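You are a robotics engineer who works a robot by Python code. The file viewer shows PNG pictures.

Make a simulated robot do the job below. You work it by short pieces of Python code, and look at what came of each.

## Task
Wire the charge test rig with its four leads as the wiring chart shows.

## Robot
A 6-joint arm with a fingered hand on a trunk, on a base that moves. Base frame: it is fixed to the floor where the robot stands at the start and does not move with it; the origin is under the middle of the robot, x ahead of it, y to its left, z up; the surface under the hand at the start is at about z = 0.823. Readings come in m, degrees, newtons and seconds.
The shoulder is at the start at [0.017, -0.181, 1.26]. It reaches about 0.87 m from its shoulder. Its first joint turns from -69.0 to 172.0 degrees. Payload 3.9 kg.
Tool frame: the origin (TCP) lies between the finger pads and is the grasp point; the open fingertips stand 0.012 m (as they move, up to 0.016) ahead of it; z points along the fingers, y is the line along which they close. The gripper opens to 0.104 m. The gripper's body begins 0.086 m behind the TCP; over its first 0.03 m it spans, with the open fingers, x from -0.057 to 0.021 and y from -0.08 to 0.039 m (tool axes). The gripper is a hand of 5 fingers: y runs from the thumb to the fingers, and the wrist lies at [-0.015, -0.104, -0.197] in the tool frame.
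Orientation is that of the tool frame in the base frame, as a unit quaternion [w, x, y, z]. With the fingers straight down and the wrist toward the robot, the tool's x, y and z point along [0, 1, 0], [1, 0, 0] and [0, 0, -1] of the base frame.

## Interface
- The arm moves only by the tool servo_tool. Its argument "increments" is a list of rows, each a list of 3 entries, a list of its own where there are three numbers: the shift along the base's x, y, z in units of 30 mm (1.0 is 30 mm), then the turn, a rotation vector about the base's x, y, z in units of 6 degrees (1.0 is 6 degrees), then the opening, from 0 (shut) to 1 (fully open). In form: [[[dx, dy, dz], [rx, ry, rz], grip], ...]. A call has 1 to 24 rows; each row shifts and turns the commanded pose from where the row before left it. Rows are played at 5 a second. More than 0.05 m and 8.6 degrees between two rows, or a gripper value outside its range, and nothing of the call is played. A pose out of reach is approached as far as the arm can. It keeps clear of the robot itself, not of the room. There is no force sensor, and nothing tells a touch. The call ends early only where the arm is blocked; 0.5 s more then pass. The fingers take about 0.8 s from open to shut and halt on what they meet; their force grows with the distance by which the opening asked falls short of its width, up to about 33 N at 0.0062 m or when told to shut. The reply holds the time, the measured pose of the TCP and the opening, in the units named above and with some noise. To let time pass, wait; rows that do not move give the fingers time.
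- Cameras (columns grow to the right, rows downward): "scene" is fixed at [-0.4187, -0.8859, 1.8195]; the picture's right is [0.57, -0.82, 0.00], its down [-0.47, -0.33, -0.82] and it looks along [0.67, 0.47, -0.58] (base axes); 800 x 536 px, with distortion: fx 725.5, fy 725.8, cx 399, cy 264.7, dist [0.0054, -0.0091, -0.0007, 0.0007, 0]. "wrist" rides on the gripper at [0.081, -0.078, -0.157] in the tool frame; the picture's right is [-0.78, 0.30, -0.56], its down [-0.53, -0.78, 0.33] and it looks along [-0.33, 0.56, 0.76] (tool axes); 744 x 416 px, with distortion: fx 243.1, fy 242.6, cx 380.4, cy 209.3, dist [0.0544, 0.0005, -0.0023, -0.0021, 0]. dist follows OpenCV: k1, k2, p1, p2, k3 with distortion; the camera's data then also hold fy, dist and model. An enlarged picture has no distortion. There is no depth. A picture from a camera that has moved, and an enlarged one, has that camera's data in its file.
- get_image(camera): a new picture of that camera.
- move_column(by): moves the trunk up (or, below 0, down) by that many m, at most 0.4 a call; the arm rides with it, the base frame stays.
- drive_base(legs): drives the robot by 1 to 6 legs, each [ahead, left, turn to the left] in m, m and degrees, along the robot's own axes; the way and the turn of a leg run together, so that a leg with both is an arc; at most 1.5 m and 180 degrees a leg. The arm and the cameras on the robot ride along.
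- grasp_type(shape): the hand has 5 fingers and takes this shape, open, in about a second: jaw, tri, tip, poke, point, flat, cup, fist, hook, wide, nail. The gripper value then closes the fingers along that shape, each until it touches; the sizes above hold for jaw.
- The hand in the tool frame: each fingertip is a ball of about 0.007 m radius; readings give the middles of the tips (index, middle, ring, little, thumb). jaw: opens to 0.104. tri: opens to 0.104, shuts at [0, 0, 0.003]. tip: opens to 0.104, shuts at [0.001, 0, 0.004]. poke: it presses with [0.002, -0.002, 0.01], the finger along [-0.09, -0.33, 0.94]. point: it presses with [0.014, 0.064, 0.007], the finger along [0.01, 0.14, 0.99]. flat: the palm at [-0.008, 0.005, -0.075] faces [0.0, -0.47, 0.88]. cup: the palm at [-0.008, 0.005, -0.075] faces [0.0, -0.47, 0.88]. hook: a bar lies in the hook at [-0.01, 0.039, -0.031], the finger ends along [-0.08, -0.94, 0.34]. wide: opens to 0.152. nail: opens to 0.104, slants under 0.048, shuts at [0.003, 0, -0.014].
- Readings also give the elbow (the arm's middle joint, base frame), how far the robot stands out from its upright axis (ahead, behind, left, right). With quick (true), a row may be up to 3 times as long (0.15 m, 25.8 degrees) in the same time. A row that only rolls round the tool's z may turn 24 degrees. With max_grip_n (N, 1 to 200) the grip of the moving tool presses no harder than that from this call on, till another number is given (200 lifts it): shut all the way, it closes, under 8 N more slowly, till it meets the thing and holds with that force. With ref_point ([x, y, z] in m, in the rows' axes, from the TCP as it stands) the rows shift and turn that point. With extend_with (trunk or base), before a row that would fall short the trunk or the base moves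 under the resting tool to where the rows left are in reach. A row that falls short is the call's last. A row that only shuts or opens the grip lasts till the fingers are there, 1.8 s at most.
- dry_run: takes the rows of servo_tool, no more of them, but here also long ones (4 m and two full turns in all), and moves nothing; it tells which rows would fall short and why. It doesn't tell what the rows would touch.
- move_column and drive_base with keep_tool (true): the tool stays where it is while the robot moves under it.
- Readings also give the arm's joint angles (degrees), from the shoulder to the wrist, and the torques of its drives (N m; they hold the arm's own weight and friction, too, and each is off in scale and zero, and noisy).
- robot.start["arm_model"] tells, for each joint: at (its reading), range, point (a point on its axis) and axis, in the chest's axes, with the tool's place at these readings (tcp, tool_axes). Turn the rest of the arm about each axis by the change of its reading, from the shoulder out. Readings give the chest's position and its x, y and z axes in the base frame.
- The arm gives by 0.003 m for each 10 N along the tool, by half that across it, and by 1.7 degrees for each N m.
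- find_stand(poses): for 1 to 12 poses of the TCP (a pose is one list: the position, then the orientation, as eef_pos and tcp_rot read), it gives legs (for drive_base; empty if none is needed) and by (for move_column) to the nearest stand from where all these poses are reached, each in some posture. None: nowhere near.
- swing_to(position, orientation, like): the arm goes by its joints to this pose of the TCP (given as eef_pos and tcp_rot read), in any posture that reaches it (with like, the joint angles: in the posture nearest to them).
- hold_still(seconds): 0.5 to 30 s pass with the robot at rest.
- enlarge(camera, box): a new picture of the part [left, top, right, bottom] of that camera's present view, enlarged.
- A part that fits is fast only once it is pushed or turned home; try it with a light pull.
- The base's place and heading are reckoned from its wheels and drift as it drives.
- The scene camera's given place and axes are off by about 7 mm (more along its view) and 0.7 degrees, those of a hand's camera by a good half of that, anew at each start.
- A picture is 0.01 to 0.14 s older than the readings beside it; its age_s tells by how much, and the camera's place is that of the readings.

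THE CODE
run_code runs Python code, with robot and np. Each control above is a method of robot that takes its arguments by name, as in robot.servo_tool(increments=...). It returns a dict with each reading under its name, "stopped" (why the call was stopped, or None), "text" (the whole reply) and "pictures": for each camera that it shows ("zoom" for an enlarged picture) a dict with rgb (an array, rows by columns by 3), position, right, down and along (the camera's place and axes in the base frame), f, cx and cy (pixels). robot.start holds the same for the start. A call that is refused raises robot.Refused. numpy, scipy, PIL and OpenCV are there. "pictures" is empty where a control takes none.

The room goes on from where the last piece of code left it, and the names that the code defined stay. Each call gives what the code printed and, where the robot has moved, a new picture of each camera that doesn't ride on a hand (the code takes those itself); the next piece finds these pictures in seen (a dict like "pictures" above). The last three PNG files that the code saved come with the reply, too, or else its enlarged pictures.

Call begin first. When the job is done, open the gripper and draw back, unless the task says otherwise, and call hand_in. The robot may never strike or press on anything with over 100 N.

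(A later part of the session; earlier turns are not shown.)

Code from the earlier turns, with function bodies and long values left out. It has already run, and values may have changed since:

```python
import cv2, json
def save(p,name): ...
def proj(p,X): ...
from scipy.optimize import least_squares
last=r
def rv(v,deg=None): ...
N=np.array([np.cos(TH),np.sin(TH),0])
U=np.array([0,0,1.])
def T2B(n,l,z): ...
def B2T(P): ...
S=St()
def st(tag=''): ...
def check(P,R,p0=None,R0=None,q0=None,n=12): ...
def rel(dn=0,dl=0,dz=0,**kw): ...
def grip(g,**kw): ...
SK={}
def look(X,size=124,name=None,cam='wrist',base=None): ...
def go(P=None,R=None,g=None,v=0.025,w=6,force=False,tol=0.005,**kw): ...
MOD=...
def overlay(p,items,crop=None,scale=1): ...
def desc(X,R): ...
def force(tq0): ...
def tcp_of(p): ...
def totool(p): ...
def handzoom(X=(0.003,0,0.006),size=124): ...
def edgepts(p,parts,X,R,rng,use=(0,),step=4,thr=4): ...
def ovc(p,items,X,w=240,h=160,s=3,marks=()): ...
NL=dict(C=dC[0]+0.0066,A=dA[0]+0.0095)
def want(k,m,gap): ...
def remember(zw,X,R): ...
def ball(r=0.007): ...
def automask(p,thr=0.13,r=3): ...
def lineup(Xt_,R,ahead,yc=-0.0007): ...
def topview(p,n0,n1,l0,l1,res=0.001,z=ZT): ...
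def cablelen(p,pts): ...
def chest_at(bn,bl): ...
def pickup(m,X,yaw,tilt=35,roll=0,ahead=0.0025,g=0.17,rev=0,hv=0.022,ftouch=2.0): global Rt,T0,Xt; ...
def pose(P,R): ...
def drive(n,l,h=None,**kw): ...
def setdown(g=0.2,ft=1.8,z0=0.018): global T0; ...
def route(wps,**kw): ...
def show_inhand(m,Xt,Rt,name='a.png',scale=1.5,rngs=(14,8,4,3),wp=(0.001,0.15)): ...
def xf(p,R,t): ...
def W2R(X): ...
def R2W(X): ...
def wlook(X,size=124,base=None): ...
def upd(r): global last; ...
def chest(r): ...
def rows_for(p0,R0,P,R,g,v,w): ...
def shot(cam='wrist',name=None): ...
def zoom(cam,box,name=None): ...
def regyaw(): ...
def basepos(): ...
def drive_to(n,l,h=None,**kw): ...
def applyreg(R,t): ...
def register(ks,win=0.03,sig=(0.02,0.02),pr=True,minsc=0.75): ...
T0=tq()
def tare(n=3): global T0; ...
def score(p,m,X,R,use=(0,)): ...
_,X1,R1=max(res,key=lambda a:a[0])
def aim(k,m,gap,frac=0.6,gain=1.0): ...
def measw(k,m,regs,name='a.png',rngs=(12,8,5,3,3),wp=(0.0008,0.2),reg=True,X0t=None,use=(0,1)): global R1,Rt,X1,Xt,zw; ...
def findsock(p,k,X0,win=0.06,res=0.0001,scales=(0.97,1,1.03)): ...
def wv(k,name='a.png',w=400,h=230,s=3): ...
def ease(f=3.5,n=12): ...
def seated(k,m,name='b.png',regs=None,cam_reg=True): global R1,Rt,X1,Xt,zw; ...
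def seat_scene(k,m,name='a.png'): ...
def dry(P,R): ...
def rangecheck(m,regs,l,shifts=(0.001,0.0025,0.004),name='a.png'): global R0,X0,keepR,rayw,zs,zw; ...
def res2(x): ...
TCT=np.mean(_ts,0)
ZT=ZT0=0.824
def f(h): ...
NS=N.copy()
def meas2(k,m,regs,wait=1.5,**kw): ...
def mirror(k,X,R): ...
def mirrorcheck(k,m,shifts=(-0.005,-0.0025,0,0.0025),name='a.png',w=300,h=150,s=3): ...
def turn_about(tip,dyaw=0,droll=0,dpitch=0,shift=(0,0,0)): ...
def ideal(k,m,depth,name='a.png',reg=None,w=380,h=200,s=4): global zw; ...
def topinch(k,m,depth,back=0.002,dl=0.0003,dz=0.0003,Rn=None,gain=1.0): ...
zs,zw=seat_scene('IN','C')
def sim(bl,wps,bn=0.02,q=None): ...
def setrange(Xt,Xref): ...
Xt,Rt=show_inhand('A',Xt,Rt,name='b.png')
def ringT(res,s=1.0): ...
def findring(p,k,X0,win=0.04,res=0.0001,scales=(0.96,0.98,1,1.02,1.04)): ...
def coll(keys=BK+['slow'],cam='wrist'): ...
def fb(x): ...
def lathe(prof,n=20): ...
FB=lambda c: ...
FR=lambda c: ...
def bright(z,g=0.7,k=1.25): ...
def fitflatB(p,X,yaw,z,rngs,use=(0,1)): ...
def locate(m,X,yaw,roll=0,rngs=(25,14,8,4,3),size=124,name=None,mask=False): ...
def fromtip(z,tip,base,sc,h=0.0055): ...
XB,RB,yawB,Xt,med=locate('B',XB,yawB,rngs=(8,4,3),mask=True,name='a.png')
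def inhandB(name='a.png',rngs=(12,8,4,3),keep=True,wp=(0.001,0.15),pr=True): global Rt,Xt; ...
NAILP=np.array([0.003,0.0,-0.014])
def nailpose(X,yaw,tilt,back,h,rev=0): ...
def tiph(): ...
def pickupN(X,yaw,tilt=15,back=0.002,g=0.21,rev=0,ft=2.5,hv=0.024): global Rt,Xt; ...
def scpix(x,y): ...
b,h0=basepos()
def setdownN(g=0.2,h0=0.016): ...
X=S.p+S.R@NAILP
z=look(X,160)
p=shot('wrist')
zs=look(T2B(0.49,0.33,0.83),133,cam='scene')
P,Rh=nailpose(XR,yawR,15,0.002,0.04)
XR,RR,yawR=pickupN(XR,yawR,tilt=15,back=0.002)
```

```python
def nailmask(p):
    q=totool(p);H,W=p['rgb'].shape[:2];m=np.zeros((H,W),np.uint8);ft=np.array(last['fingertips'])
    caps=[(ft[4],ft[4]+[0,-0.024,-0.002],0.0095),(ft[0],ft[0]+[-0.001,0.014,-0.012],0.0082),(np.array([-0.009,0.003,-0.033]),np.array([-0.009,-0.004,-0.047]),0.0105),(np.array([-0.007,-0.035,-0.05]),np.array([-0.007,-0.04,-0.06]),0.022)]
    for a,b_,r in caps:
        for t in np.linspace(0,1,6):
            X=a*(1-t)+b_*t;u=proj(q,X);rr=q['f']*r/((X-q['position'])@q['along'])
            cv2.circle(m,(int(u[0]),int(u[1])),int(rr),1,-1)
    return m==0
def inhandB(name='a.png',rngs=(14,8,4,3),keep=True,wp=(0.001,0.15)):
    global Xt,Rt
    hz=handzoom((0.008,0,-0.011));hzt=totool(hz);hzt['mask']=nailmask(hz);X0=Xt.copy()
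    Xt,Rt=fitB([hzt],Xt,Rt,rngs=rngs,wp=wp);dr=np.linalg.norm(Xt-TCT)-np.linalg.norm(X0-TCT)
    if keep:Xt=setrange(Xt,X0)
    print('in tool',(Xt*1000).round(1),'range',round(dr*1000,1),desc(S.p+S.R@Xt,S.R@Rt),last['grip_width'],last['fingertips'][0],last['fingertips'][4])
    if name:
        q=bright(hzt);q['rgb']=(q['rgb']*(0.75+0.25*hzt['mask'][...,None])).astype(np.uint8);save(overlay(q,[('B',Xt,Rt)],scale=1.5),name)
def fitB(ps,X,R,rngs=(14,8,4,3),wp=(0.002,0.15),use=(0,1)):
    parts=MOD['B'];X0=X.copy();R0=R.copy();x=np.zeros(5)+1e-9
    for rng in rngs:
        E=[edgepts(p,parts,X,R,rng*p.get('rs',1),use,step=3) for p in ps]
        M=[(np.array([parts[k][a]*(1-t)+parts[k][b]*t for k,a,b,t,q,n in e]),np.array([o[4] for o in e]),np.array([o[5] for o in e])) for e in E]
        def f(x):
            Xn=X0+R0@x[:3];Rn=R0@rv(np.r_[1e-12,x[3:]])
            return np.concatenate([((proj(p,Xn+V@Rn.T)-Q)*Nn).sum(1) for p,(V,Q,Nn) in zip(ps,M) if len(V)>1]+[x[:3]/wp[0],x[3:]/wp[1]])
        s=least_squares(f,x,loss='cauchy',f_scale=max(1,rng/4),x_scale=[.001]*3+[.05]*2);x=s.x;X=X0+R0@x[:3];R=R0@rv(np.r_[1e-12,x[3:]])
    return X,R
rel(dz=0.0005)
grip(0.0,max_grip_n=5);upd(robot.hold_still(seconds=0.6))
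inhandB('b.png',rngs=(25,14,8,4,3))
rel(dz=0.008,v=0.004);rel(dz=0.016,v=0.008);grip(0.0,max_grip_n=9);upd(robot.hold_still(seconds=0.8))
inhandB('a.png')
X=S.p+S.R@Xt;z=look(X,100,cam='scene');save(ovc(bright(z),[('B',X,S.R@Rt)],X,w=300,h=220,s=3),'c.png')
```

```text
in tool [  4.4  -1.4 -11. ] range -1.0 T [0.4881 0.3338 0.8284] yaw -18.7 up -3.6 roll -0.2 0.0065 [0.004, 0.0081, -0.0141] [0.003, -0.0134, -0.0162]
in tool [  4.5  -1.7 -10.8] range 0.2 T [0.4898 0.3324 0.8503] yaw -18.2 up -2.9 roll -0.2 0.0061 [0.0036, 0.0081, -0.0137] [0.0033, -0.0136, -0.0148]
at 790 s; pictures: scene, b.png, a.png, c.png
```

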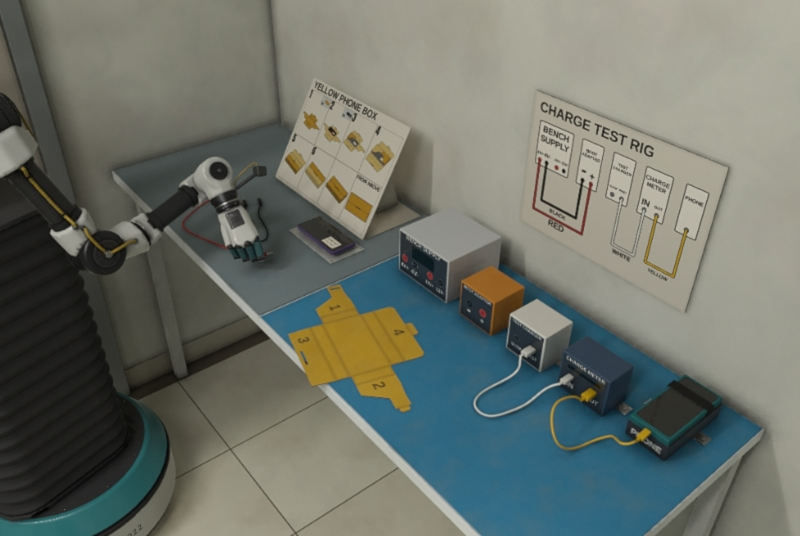

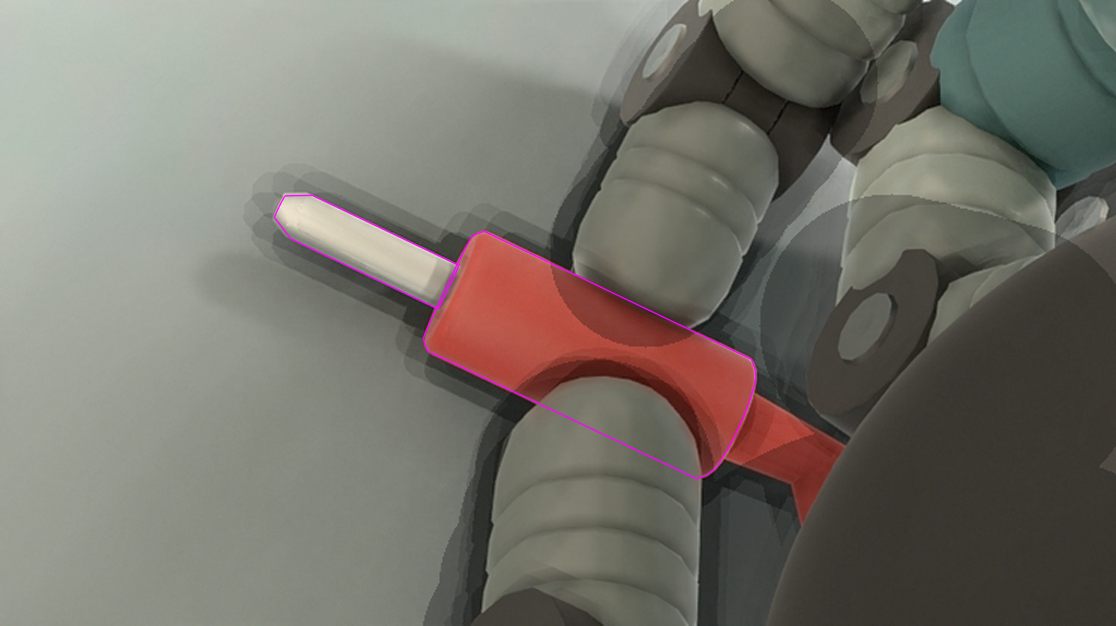

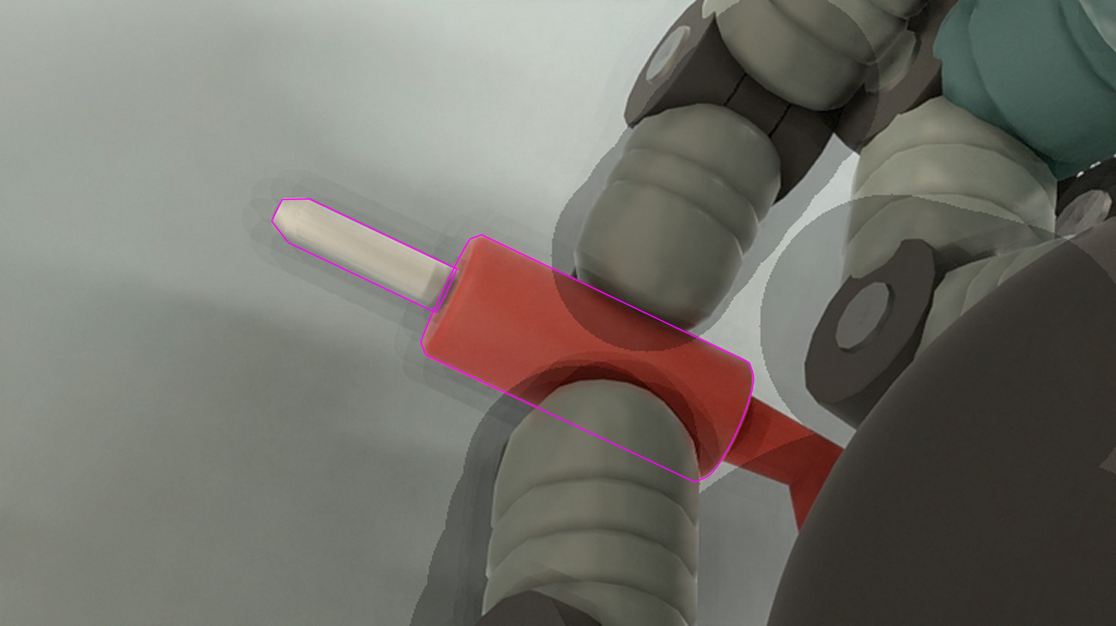

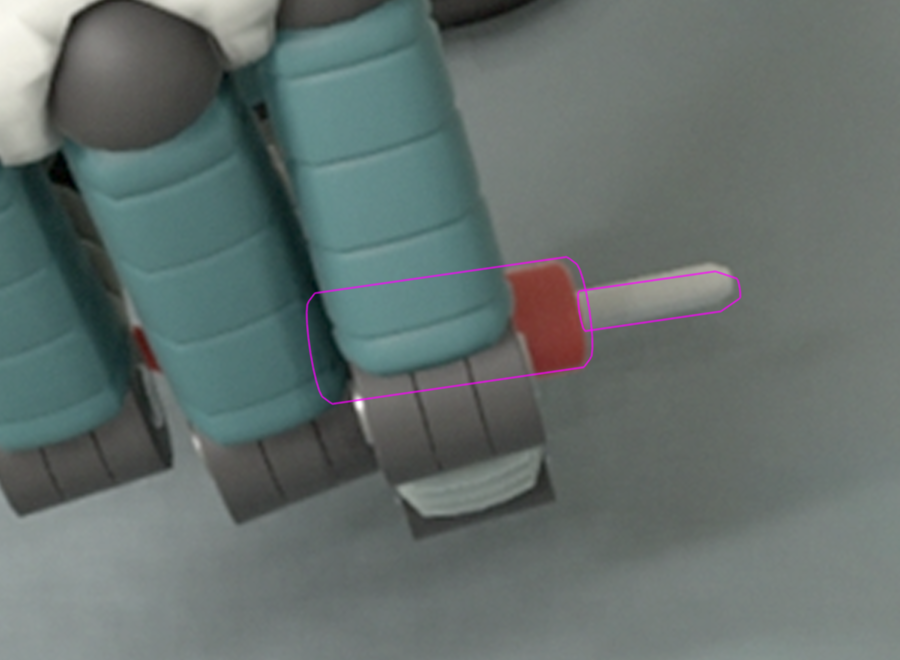

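```python
for wp in[(0.45,0.30,1.05,10,30,0),(0.45,0.30,1.15,15,45,0),(0.44,0.28,1.25,20,60,0),(0.45,0.3,1.35,20,75,0),(0.46,0.35,1.42,30,85,0)]:
    sim(b[1],[(0.49,0.33,0.84,-15,15,0),(0.49,0.32,0.9,5,20,0),wp],bn=b[0]);print()
```

```text
(0.49, 0.33, 0.84, -15, 15, 0) OK [  13.   17.    0.   90.  -23. -107.  116.] [0.15 0.42 0.96]
(0.49, 0.32, 0.9, 5, 20, 0) OK [   3.   28.    0.  109.  -13. -102.  106.] [0.12 0.35 0.97]
(0.45, 0.3, 1.05, 10, 30, 0) FAIL 1.131 [ -11.   71.    0.  143.   32. -105.  145.] [0.13 0.19 1.15]

(0.49, 0.33, 0.84, -15, 15, 0) OK [  13.   17.    0.   90.  -23. -107.  116.] [0.15 0.42 0.96]
(0.49, 0.32, 0.9, 5, 20, 0) OK [   3.   28.    0.  109.  -13. -102.  106.] [0.12 0.35 0.97]
(0.45, 0.3, 1.15, 15, 45, 0) FAIL 1.794 [   8.   65.    0.  144.   36. -105.  141.] [0.17 0.21 1.13]

(0.49, 0.33, 0.84, -15, 15, 0) OK [  13.   17.    0.   90.  -23. -107.  116.] [0.15 0.42 0.96]
(0.49, 0.32, 0.9, 5, 20, 0) OK [   3.   28.    0.  109.  -13. -102.  106.] [0.12 0.35 0.97]
(0.44, 0.28, 1.25, 20, 60, 0) FAIL 2.216 [  37.   72.    0.  144.   67. -115.  153.] [0.21 0.21 1.2 ]

(0.49, 0.33, 0.84, -15, 15, 0) OK [  13.   17.    0.   90.  -23. -107.  116.] [0.15 0.42 0.96]
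(0.49, 0.32, 0.9, 5, 20, 0) OK [   3.   28.    0.  109.  -13. -102.  106.] [0.12 0.35 0.97]
(0.45, 0.3, 1.35, 20, 75, 0) FAIL 1.989 [  43.   71.    0.  144.   48. -100.  149.] [0.22 0.21 1.2 ]

(0.49, 0.33, 0.84, -15, 15, 0) OK [  13.   17.    0.   90.  -23. -107.  116.] [0.15 0.42 0.96]
(0.49, 0.32, 0.9, 5, 20, 0) OK [   3.   28.    0.  109.  -13. -102.  106.] [0.12 0.35 0.97]
(0.46, 0.35, 1.42, 30, 85, 0) FAIL 1.538 [  60.   59.    0.  144.   56. -115.  138.] [0.27 0.26 1.2 ]
at 790 s; pictures: none, as the robot has not moved
```

```python
route([(0.465,0.32,0.875,5,15,0)],v=0.012,w=4)
drive(-0.03,0.40)
zs=zoom('scene',[160,150,440,338]);save(topview(zs,0.36,0.74,0.0,0.9,res=0.0007),'b.png')
drive(-0.03,0.27)
zs=zoom('scene',[160,150,440,338]);save(topview(zs,0.36,0.74,0.0,0.9,res=0.0007),'a.png');st()
```

```text
base (array([-0.0278,  0.4018]), np.float64(-0.50385351737591)) 794.5
base (array([-0.0303,  0.2664]), np.float64(-0.30385351737591026)) 797.4
 T [ 0.4639 -0.0659  0.8744] err [0. 0. 0.] rot err [0. 0. 0.] w 0.0061 q [   1.3   25.2  109.1  -14.7 -103.8  103.2] elb [ 0.11 -0.03  0.96] t 798.3
at 798 s; pictures: scene, b.png, a.png
```

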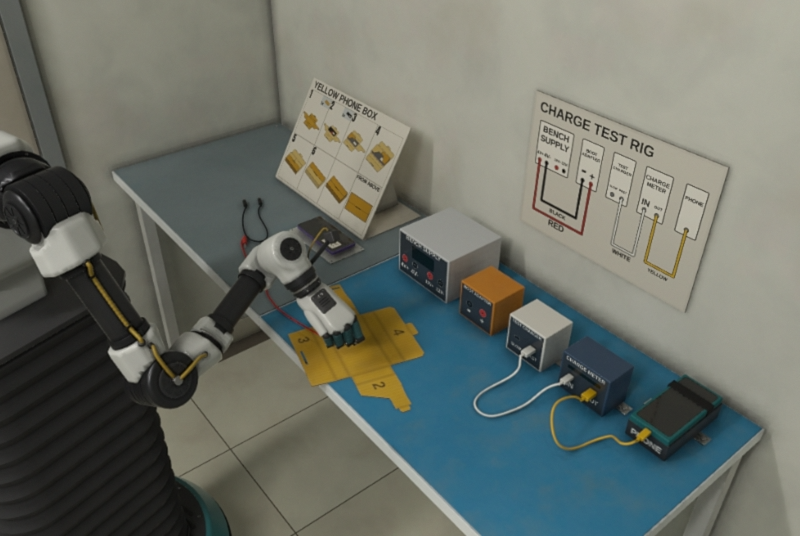

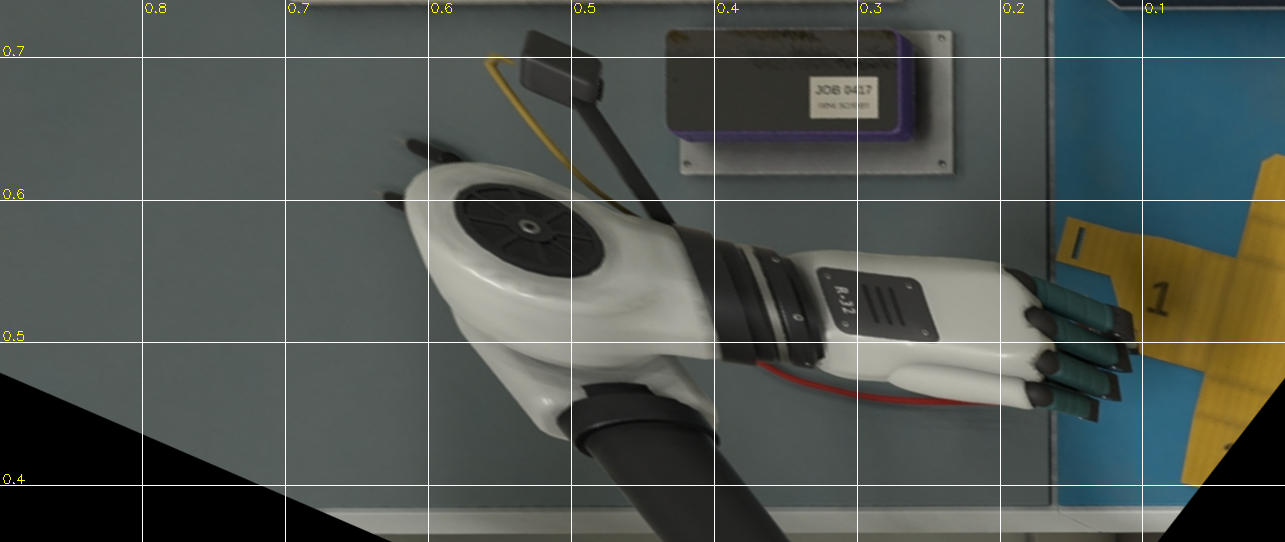

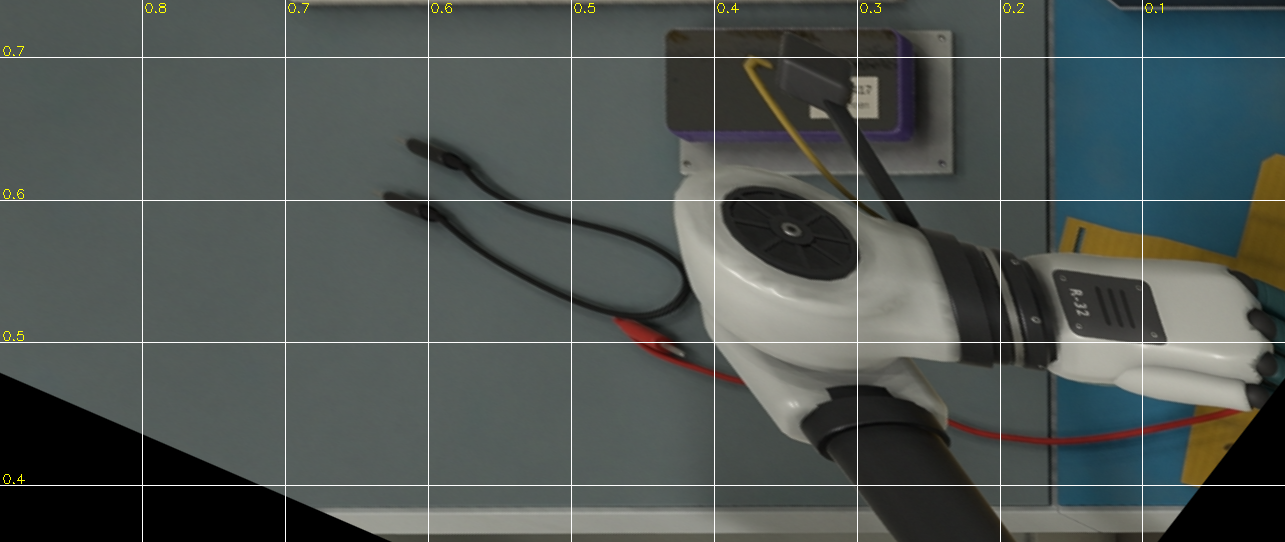

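```python
route([(0.53,-0.06,0.885,3,18,0)],v=0.012,w=4)
drive(0.01,0.15)
c,C=chest(last);b,h0=basepos()
sim(b[1],[(0.57,-0.17,0.885,3,18,0),(0.66,-0.164,0.87,2,18,0),(0.722,-0.164,0.858,2,18,0)],bn=b[0])
sim(b[1],[(0.57,-0.17,0.885,3,18,0),(0.722,-0.164,0.87,0,35,0)],bn=b[0])
register(['am','ap','slow','m12'],win=0.06);register(['am','ap','slow','m12'],sig=(0.003,0.006))
inhandB('a.png');shot('wrist','b.png');st()
```

```text
base (array([0.0089, 0.1516]), np.float64(-0.0038535173759099983)) 801.8
(0.57, -0.17, 0.885, 3, 18, 0) OK [ 14.  21.   0.  95. -19. -99. 102.] [ 0.2  -0.11  0.96]
(0.66, -0.164, 0.87, 2, 18, 0) OK [ 31.  17.   0.  68. -24. -87. 102.] [ 0.28 -0.06  1.  ]
(0.722, -0.164, 0.858, 2, 18, 0) OK [ 46.  15.   0.  39. -29. -74. 106.] [ 0.34 -0.03  1.06]
(0.57, -0.17, 0.885, 3, 18, 0) OK [ 14.  21.   0.  95. -19. -99. 102.] [ 0.2  -0.11  0.96]
(0.722, -0.164, 0.87, 0, 35, 0) OK [ 34.  16.   0.  56. -32. -68. 119.] [ 0.29 -0.05  1.01]
reg ['am', 'ap', 'slow'] step [-6.7 -4.2 -0.9] [-0.    0.07 -0.52] res [0.07 0.03 0.13]
reg ['am', 'ap', 'slow'] step [-0.   0.1 -0. ] [ 0.01  0.   -0.02] res [0.02 0.12 0.16]
in tool [  4.7  -1.8 -10.7] range 0.4 T [ 0.5631 -0.1789  0.8965] yaw -0.7 up 2.6 roll 0.2 0.0061 [0.0036, 0.0081, -0.0137] [0.0033, -0.0136, -0.0148]
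 T [ 0.562  -0.1807  0.8849] err [ 0. -0.  0.] rot err [-0. -0.  0.] w 0.0061 q [ 13.3  21.6  96.4 -19.  -99.4 102. ] elb [ 0.2  -0.1   0.97] t 802.7
at 803 s; pictures: scene, a.png, b.png
```

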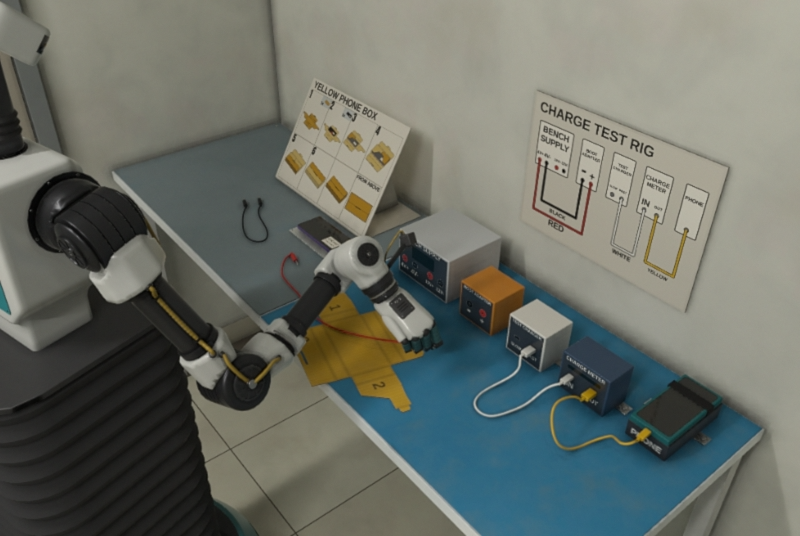

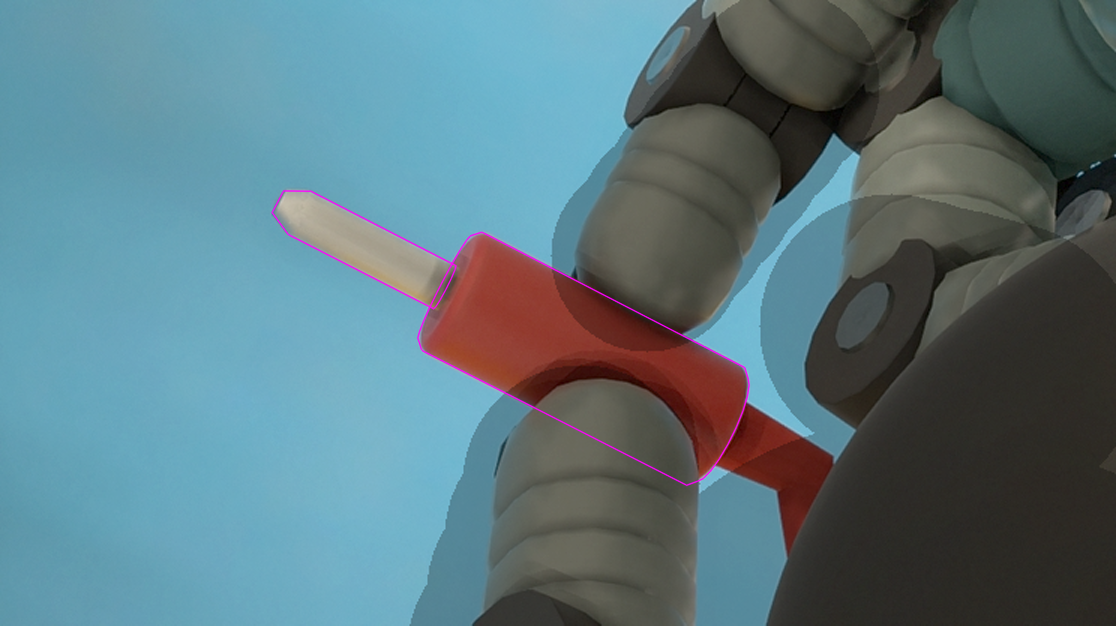

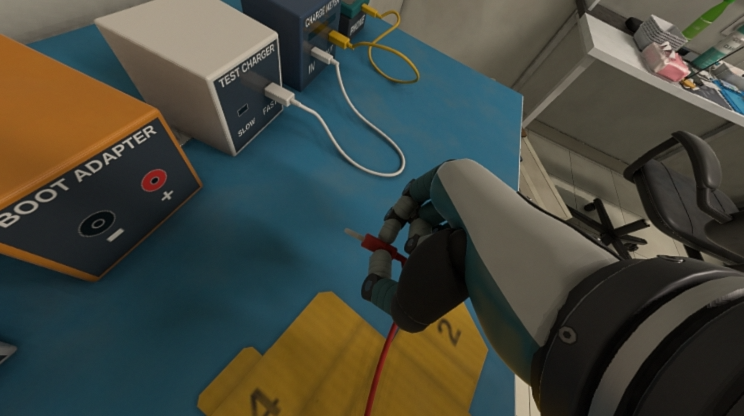

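```python
SOFF={}
def sceneoff(k):
    z=look(SK[k],133,cam='scene');sc,uv,s_,X=findring(z,k,SK[k]);SOFF[k]=SK[k]-X;print(k,round(sc,2),(B2T(SOFF[k])*1000).round(2))
def fitB(ps,X,R,rngs=(14,8,4,3),wp=(0.002,0.15),use=(0,1)):
    parts=MOD['B'];X0=X.copy();R0=R.copy();x=np.zeros(5)+1e-9
    for rng in rngs:
        E=[edgepts(p,parts,X,R,min(rng,p.get('rmax',99)),p.get('use',use),step=p.get('step',3)) for p in ps]
        M=[(np.array([parts[k][a]*(1-t)+parts[k][b]*t for k,a,b,t,q,n in e]),np.array([o[4] for o in e]),np.array([o[5] for o in e])) for e in E]
        def f(x):
            Xn=X0+R0@x[:3];Rn=R0@rv(np.r_[1e-12,x[3:]])
            return np.concatenate([p.get('w',1)*((proj(p,Xn+V@Rn.T)-Q)*Nn).sum(1) for p,(V,Q,Nn) in zip(ps,M) if len(V)>1]+[x[:3]/wp[0],x[3:]/wp[1]])
        s=least_squares(f,x,loss='cauchy',f_scale=max(1,rng/4),x_scale=[.001]*3+[.05]*2);x=s.x;X=X0+R0@x[:3];R=R0@rv(np.r_[1e-12,x[3:]])
    return X,R
def pinscore(zs,X,R):
    g=cv2.GaussianBlur(zs['rgb'].astype(np.float32).min(2),(0,0),0.8);ts=np.linspace(0.0155,0.0265,14)
    C_=proj(zs,X+ts[:,None]*R[:,0]);d=C_[-1]-C_[0];nr=np.array([-d[1],d[0]])/np.linalg.norm(d);r=zs['f']*0.002/((X-zs['position'])@zs['along'])
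    def sm(o): Q=(C_+nr*o).astype(np.float32);return cv2.remap(g,Q[None,:,0],Q[None,:,1],cv2.INTER_LINEAR)[0]
    return np.mean(sm(r-1.3)+sm(-r+1.3)-sm(r+1.3)-sm(-r-1.3))
def measB(k,regs=None,name='a.png',wait=0.8,srch=0.003,rngs=(14,8,4,3),maskf=None):
    global Xt,Rt,X1,R1,zw,zs
    if wait:upd(robot.hold_still(seconds=wait))
    if regs:register(regs,sig=(0.003,0.004),minsc=0.75)
    P_,R_=tcp_of(shot('wrist'));X0=P_+R_@Xt;R0=R_@Rt;tip=X0+R0[:,0]*0.015
    zw=look(tip,124);zw['mask']=(maskf or nailmask)(zw)
    zs=look(tip,133,cam='scene');zs['position']=zs['position']+SOFF.get(k,0);zs.update(use=(1,),rmax=3,w=3,step=1.5)
    X1,R1=fitB([zw],X0,R0,rngs=rngs,wp=(0.001,0.1));rw=X1-zw['position'];rw/=np.linalg.norm(rw);X1=zw['position']+rw*np.linalg.norm(X0-zw['position'])
    ss=np.arange(-srch,srch+1e-6,0.0002);sc=[pinscore(zs,X1+rw*s_,R1) for s_ in ss];sb=ss[int(np.argmax(sc))]
    X1,R1=fitB([zw,zs],X1+rw*sb,R1,rngs=(4,3,3),wp=(0.002,0.1))
    Xt,Rt=remember(zw,X1,R1);tip=X1+R1[:,0]*NL['B']
    print('shift',round(sb*1000,1),'score',round(max(sc)),desc(X1,R1)[:-9],'| tip - socket',(B2T(tip-SK[k])*1000).round(2),'| in tool',(Xt*1000).round(1),last['fingertips'][0],last['fingertips'][4])
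    if name:
        a=ovc(bright(zw),[('B',X1,R1)],X1+R1[:,0]*0.015,w=440,h=300,s=2,marks=[SK[k]]);b_=ovc(bright(zs),[('B',X1,R1)],X1+R1[:,0]*0.022,w=120,h=100,s=6,marks=[SK[k]])
        save(np.hstack([a,b_]),name)
def aimB(k,gap,frac=0.7,gain=1.0,v=0.002):
    ax=np.cross(R1[:,0],NS);dR=rv(ax*frac+1e-9);tip=X1+R1[:,0]*NL['B']
    d=SK[k]-NS*gap-tip;dl=d-NS*(d@NS);d=d-dl*(1-gain)
    go(S.cp+d+(dR-np.eye(3))@(S.cp-tip),dR@S.cR,v=v,w=1.5)
for k in('am','ap','m4','p4'):sceneoff(k)
X1,R1=S.p+S.R@Xt,S.R@Rt
aimB('ap',0.06,frac=0,v=0.008)
measB('ap',['am','ap','slow'])
```

```text
am 1.03 [-0.  -0.4  0.3]
ap 1.01 [-0.  -0.3  0.3]
m4 0.99 [ 0.  -0.6  0.6]
p4 0.95 [ 0.  -0.5  0.6]
reg ['am', 'ap', 'slow'] step [ 0.  -0.1  1.2] [-0.04 -0.07 -0.04] res [0.07 0.1  0.05]
shift 1.4 score 2 T [ 0.6441 -0.1641  0.8674] yaw -0.7 up 2.0 | tip - socket [-59.94  -0.72  -0.27] | in tool [  4.3  -1.6 -10.1] [0.0036, 0.0081, -0.0137] [0.0033, -0.0136, -0.0148]
at 807 s; pictures: scene, a.png
```

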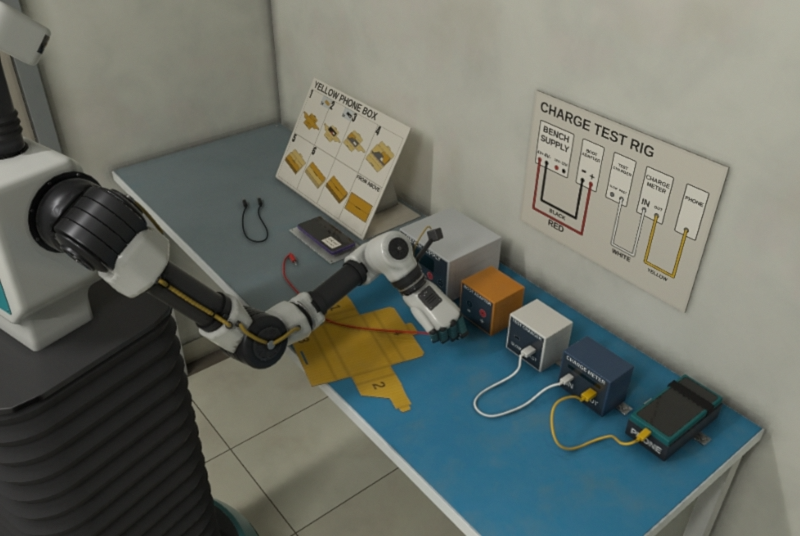

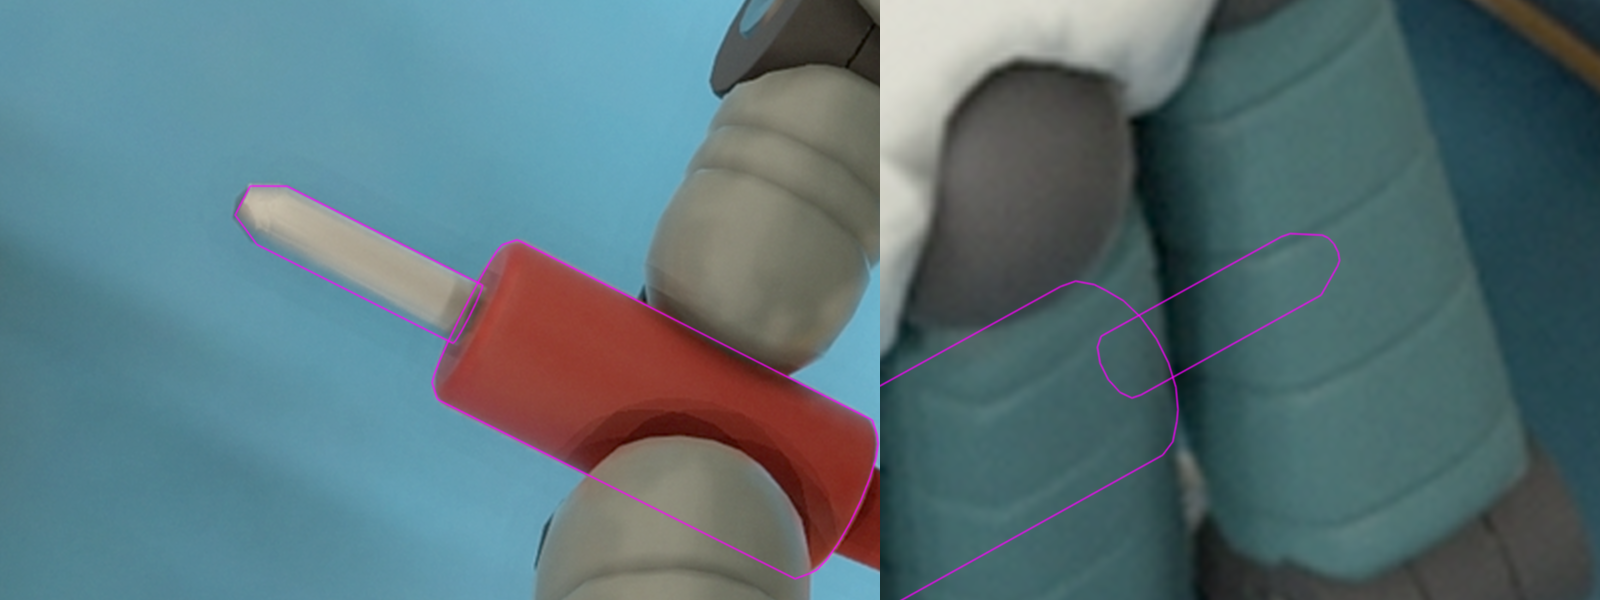

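```python
Xt=setrange(Xt,[0.0045,-0.0017,-0.0108])
def rollabout(deg,X=None,v=0.006):
    X=S.p+S.R@Xt if X is None else X;dR=rv(NS,deg);return S.cp+(dR-np.eye(3))@(S.cp-X),dR@S.cR
P,R=rollabout(-25);print(check(P,R),check(P+N*0.075,R))
go(P,R,w=3)
measB('ap',['am','ap','slow'])
```

```text
(np.True_, array([ 29.,  10.,   0.,  56., -55., -81., 109.]), np.float64(0.984)) (np.True_, array([ 52.,  10.,   0.,  16., -62., -69., 124.]), np.float64(0.992))
reg ['am', 'ap', 'slow'] step [ 0.3 -0.9  0.4] [-0.03 -0.01 -0.01] res [0.05 0.06 0.01]
shift -3.0 score 4 T [ 0.6452 -0.163   0.867 ] yaw 3.7 up 4.0 r | tip - socket [-58.9    2.51   0.36] | in tool [  4.8  -2.  -10.9] [0.0036, 0.0081, -0.0137] [0.0033, -0.0136, -0.0148]
at 810 s; pictures: scene, a.png
```

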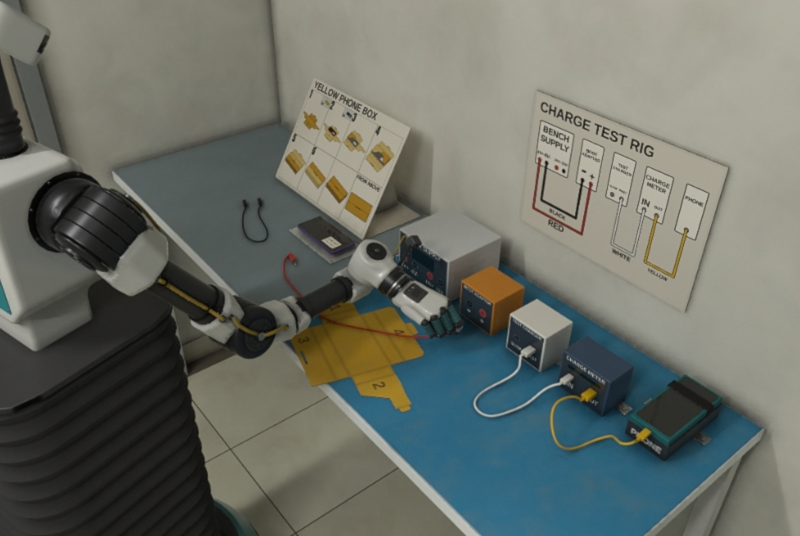

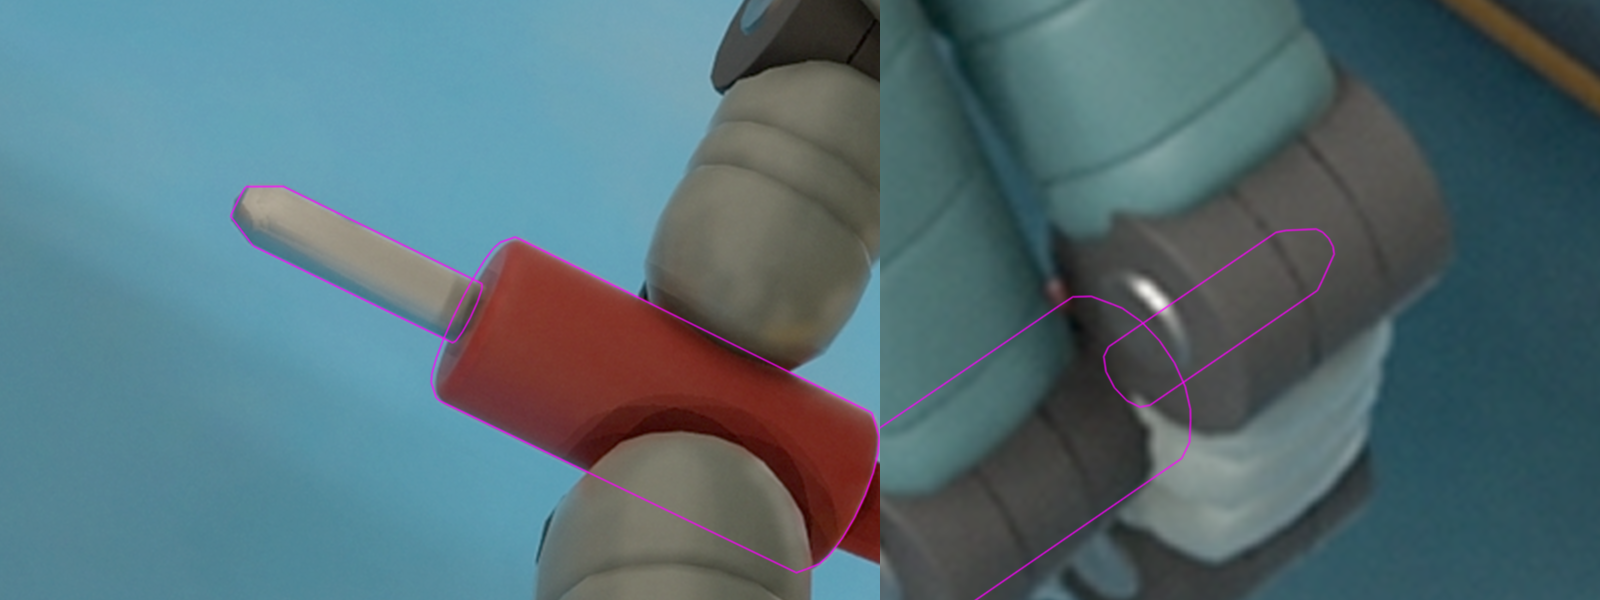

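```python
P,R=rollabout(25);go(P,R,w=4);keepP,keepR=S.cp.copy(),S.cR.copy()
Xt=setrange(Xt,[0.0045,-0.0017,-0.0108])
X=S.p+S.R@Xt;dR=rv(U,-28);P=S.cp+(dR-np.eye(3))@(S.cp-X);print(check(P,dR@S.cR))
go(P,dR@S.cR,w=4)
measB('ap',['am','ap','slow'])
```

```text
(np.True_, array([ 41.,  13.,   0.,  49., -30., -97., 127.]), np.float64(0.991))
reg ['am', 'ap', 'slow'] step [-0.3  1.2 -0.6] [ 0.02  0.02 -0.03] res [0.04 0.05 0.05]
shift -2.0 score 81 T [ 0.6447 -0.162   0.8654] yaw -26.0 up 5.4 | tip - socket [-62.3  -10.83  -0.6 ] | in tool [  4.9  -2.8 -10.7] [0.0042, 0.0085, -0.0133] [0.0033, -0.0136, -0.0148]
at 814 s; pictures: scene, a.png
```

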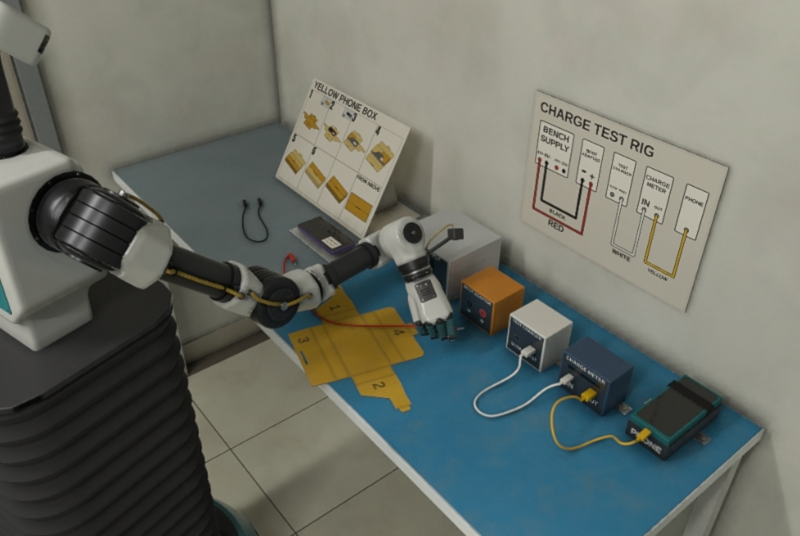

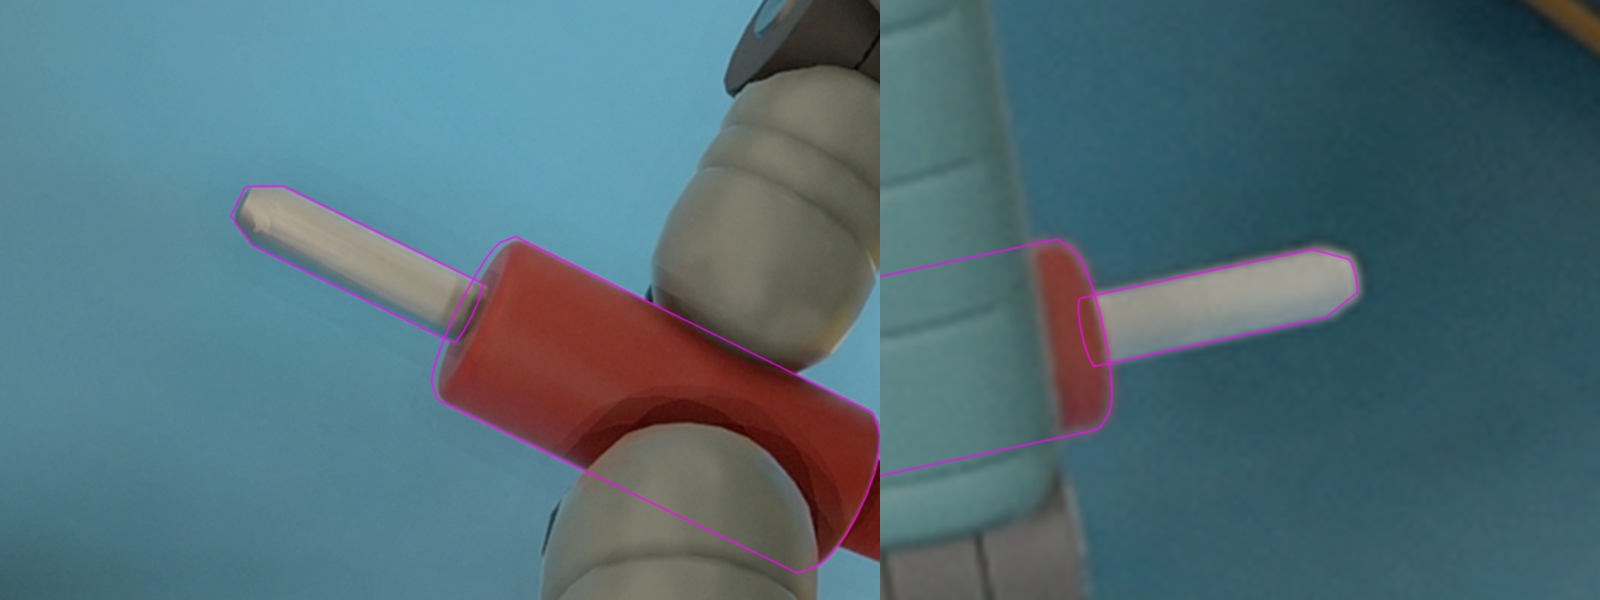

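```python
def measW(k,regs=None,name='a.png',wait=0.8,rngs=(14,8,4,3),maskf=None,minsc=0.72):
    global Xt,Rt,X1,R1,zw
    if wait:upd(robot.hold_still(seconds=wait))
    if regs:register(regs,sig=(0.003,0.004),minsc=minsc)
    P_,R_=tcp_of(shot('wrist'));X0=P_+R_@Xt;R0=R_@Rt
    zw=look(X0+R0[:,0]*0.018,124);zw['mask']=(maskf or nailmask)(zw);o=zw['position']
    X,R=fitB([zw],X0,R0,rngs=rngs,wp=(0.001,0.05))
    def onr(A,B): return o+(A-o)/np.linalg.norm(A-o)*np.linalg.norm(B-o)
    tip=onr(X+R[:,0]*NL['B'],X0+R0[:,0]*NL['B']);cen=onr(X,X0);ax=(tip-cen)/np.linalg.norm(tip-cen)
    R1=rv(np.cross(R0[:,0],ax)+1e-12)@R0;X1=tip-ax*NL['B'];Xt,Rt=remember(zw,X1,R1)
    print(desc(X1,R1).split('roll')[0],'| tip - socket',(B2T(tip-SK[k])*1000).round(2),'| in tool',(Xt*1000).round(1),'free fit',desc(X,R).split('yaw')[1].split('roll')[0],last['fingertips'][0],last['fingertips'][4])
    if name:save(ovc(bright(zw),[('B',X1,R1)],X1+R1[:,0]*0.018,w=700,h=400,s=2,marks=[SK[k]]),name)
go(keepP,keepR,w=4)
measW('ap',['am','ap','slow'],name=None)
aimB('ap',0.025,frac=0.6,v=0.005)
measW('ap',['am','ap','slow']);st()
```

```text
reg ['am', 'ap', 'slow'] step [ 0.  -0.4 -0.2] [0.01 0.01 0.02] res [0.02 0.08 0.07]
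T [ 0.645  -0.1626  0.8674] yaw 1.1 up 5.6  | tip - socket [-59.16   1.66   1.49] | in tool [  4.6  -2.8 -10.8] free fit  -0.6 up 1.9  [0.0042, 0.0085, -0.0133] [0.0033, -0.0136, -0.0148]
miss am 0.44
miss ap 0.46
miss slow 0.57
T [ 0.6792 -0.1652  0.8677] yaw 2.1 up 1.6  | tip - socket [-24.81  -0.51  -0.14] | in tool [  4.5  -2.8 -10.8] free fit  0.3 up -2.2  [0.004, 0.0076, -0.0138] [0.0033, -0.0136, -0.0148]
 T [ 0.6777 -0.1669  0.8552] err [ 1.1  1.1 -0.5] rot err [ 0.  -0.1 -0.2] w 0.0049 q [ 37.8  15.6  55.6 -26.  -83.9 101.6] elb [ 0.31 -0.03  1.02] t 819.5
at 819 s; pictures: scene, a.png
```

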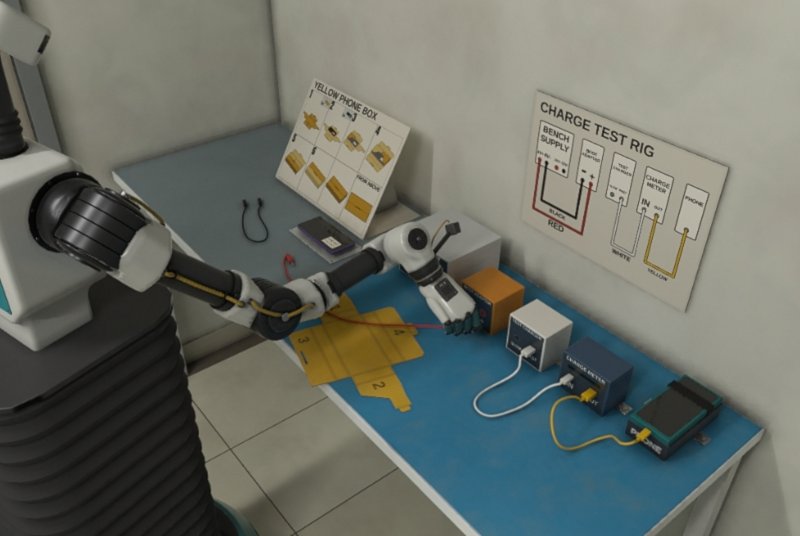

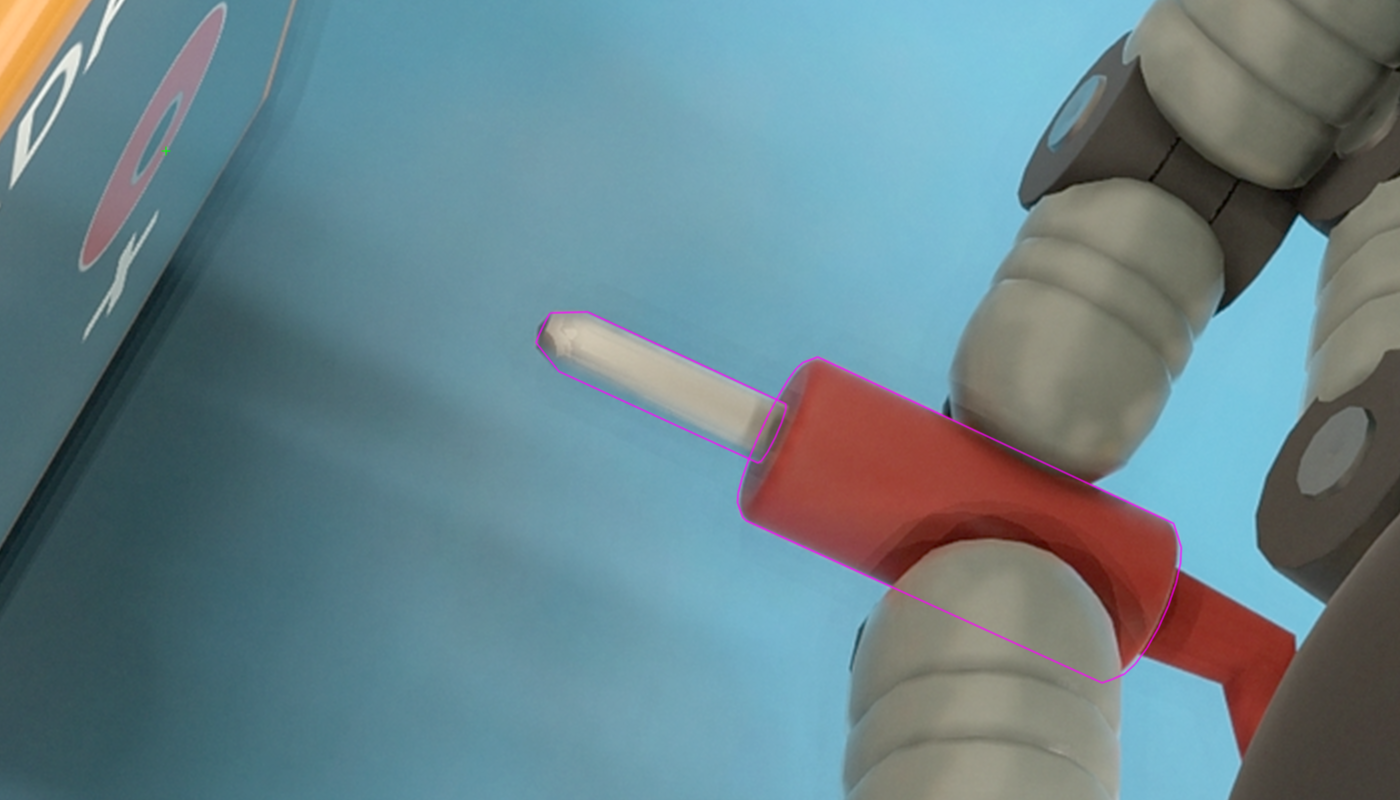

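```python
def tipnow():
    return B2T(S.p+S.R@(Xt+Rt[:,0]*NL['B'])-SK[KEY])*1000
KEY='ap'
aimB('ap',0.012,frac=0.4,v=0.003);measW('ap',name='b.png')
aimB('ap',0.003,frac=0.0,gain=0.6,v=0.002);measW('ap',name='c.png')
tare(2)
for i in range(9):
    go(S.cp+NS*0.001,force=True,tol=0.02);F=force(T0);print(i,tipnow().round(1),F.round(1))
    if F[0]<-4.5:break
X=SK['ap']-NS*0.015;z=look(X,124);save(ovc(bright(z),[],X,w=700,h=400,s=2,marks=[SK['ap']]),'a.png')
```

```text
T [ 0.6926 -0.1636  0.8669] yaw 1.2 up 0.9  | tip - socket [-11.43   0.64  -1.37] | in tool [  4.6  -2.8 -10.8] free fit  -1.2 up -4.1  [0.004, 0.0076, -0.0138] [0.0033, -0.0136, -0.0148]
T [ 0.7015 -0.1641  0.8684] yaw 1.2 up 0.9  | tip - socket [-2.49  0.22  0.13] | in tool [  4.5  -2.8 -10.8] free fit  -1.0 up -3.7  [0.004, 0.0076, -0.0138] [0.0033, -0.0136, -0.0148]
0 [-2.8 -0.6 -1.3] [-0.3 -0.6 -0.7]
1 [-1.5  1.7 -0.3] [ 0.3 -0.8 -0.7]
2 [ 0.1  0.8 -0.8] [ 0.2 -1.1 -0.8]
3 [0.5 1.1 1.3] [-0.4 -0.6 -0.4]
4 [0.6 1.3 1.3] [-0.3 -0.1 -0. ]
5 [2.9 1.  0.6] [-0.3 -1.3 -0.7]
6 [3.3 1.  0.2] [-0.7 -1.2 -0.7]
7 [4.3 1.4 0.2] [-1.9 -1.3 -1. ]
8 [ 4.4  0.8 -0.7] [-2.7 -0.1 -0.9]
at 829 s; pictures: scene, b.png, c.png, a.png
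```

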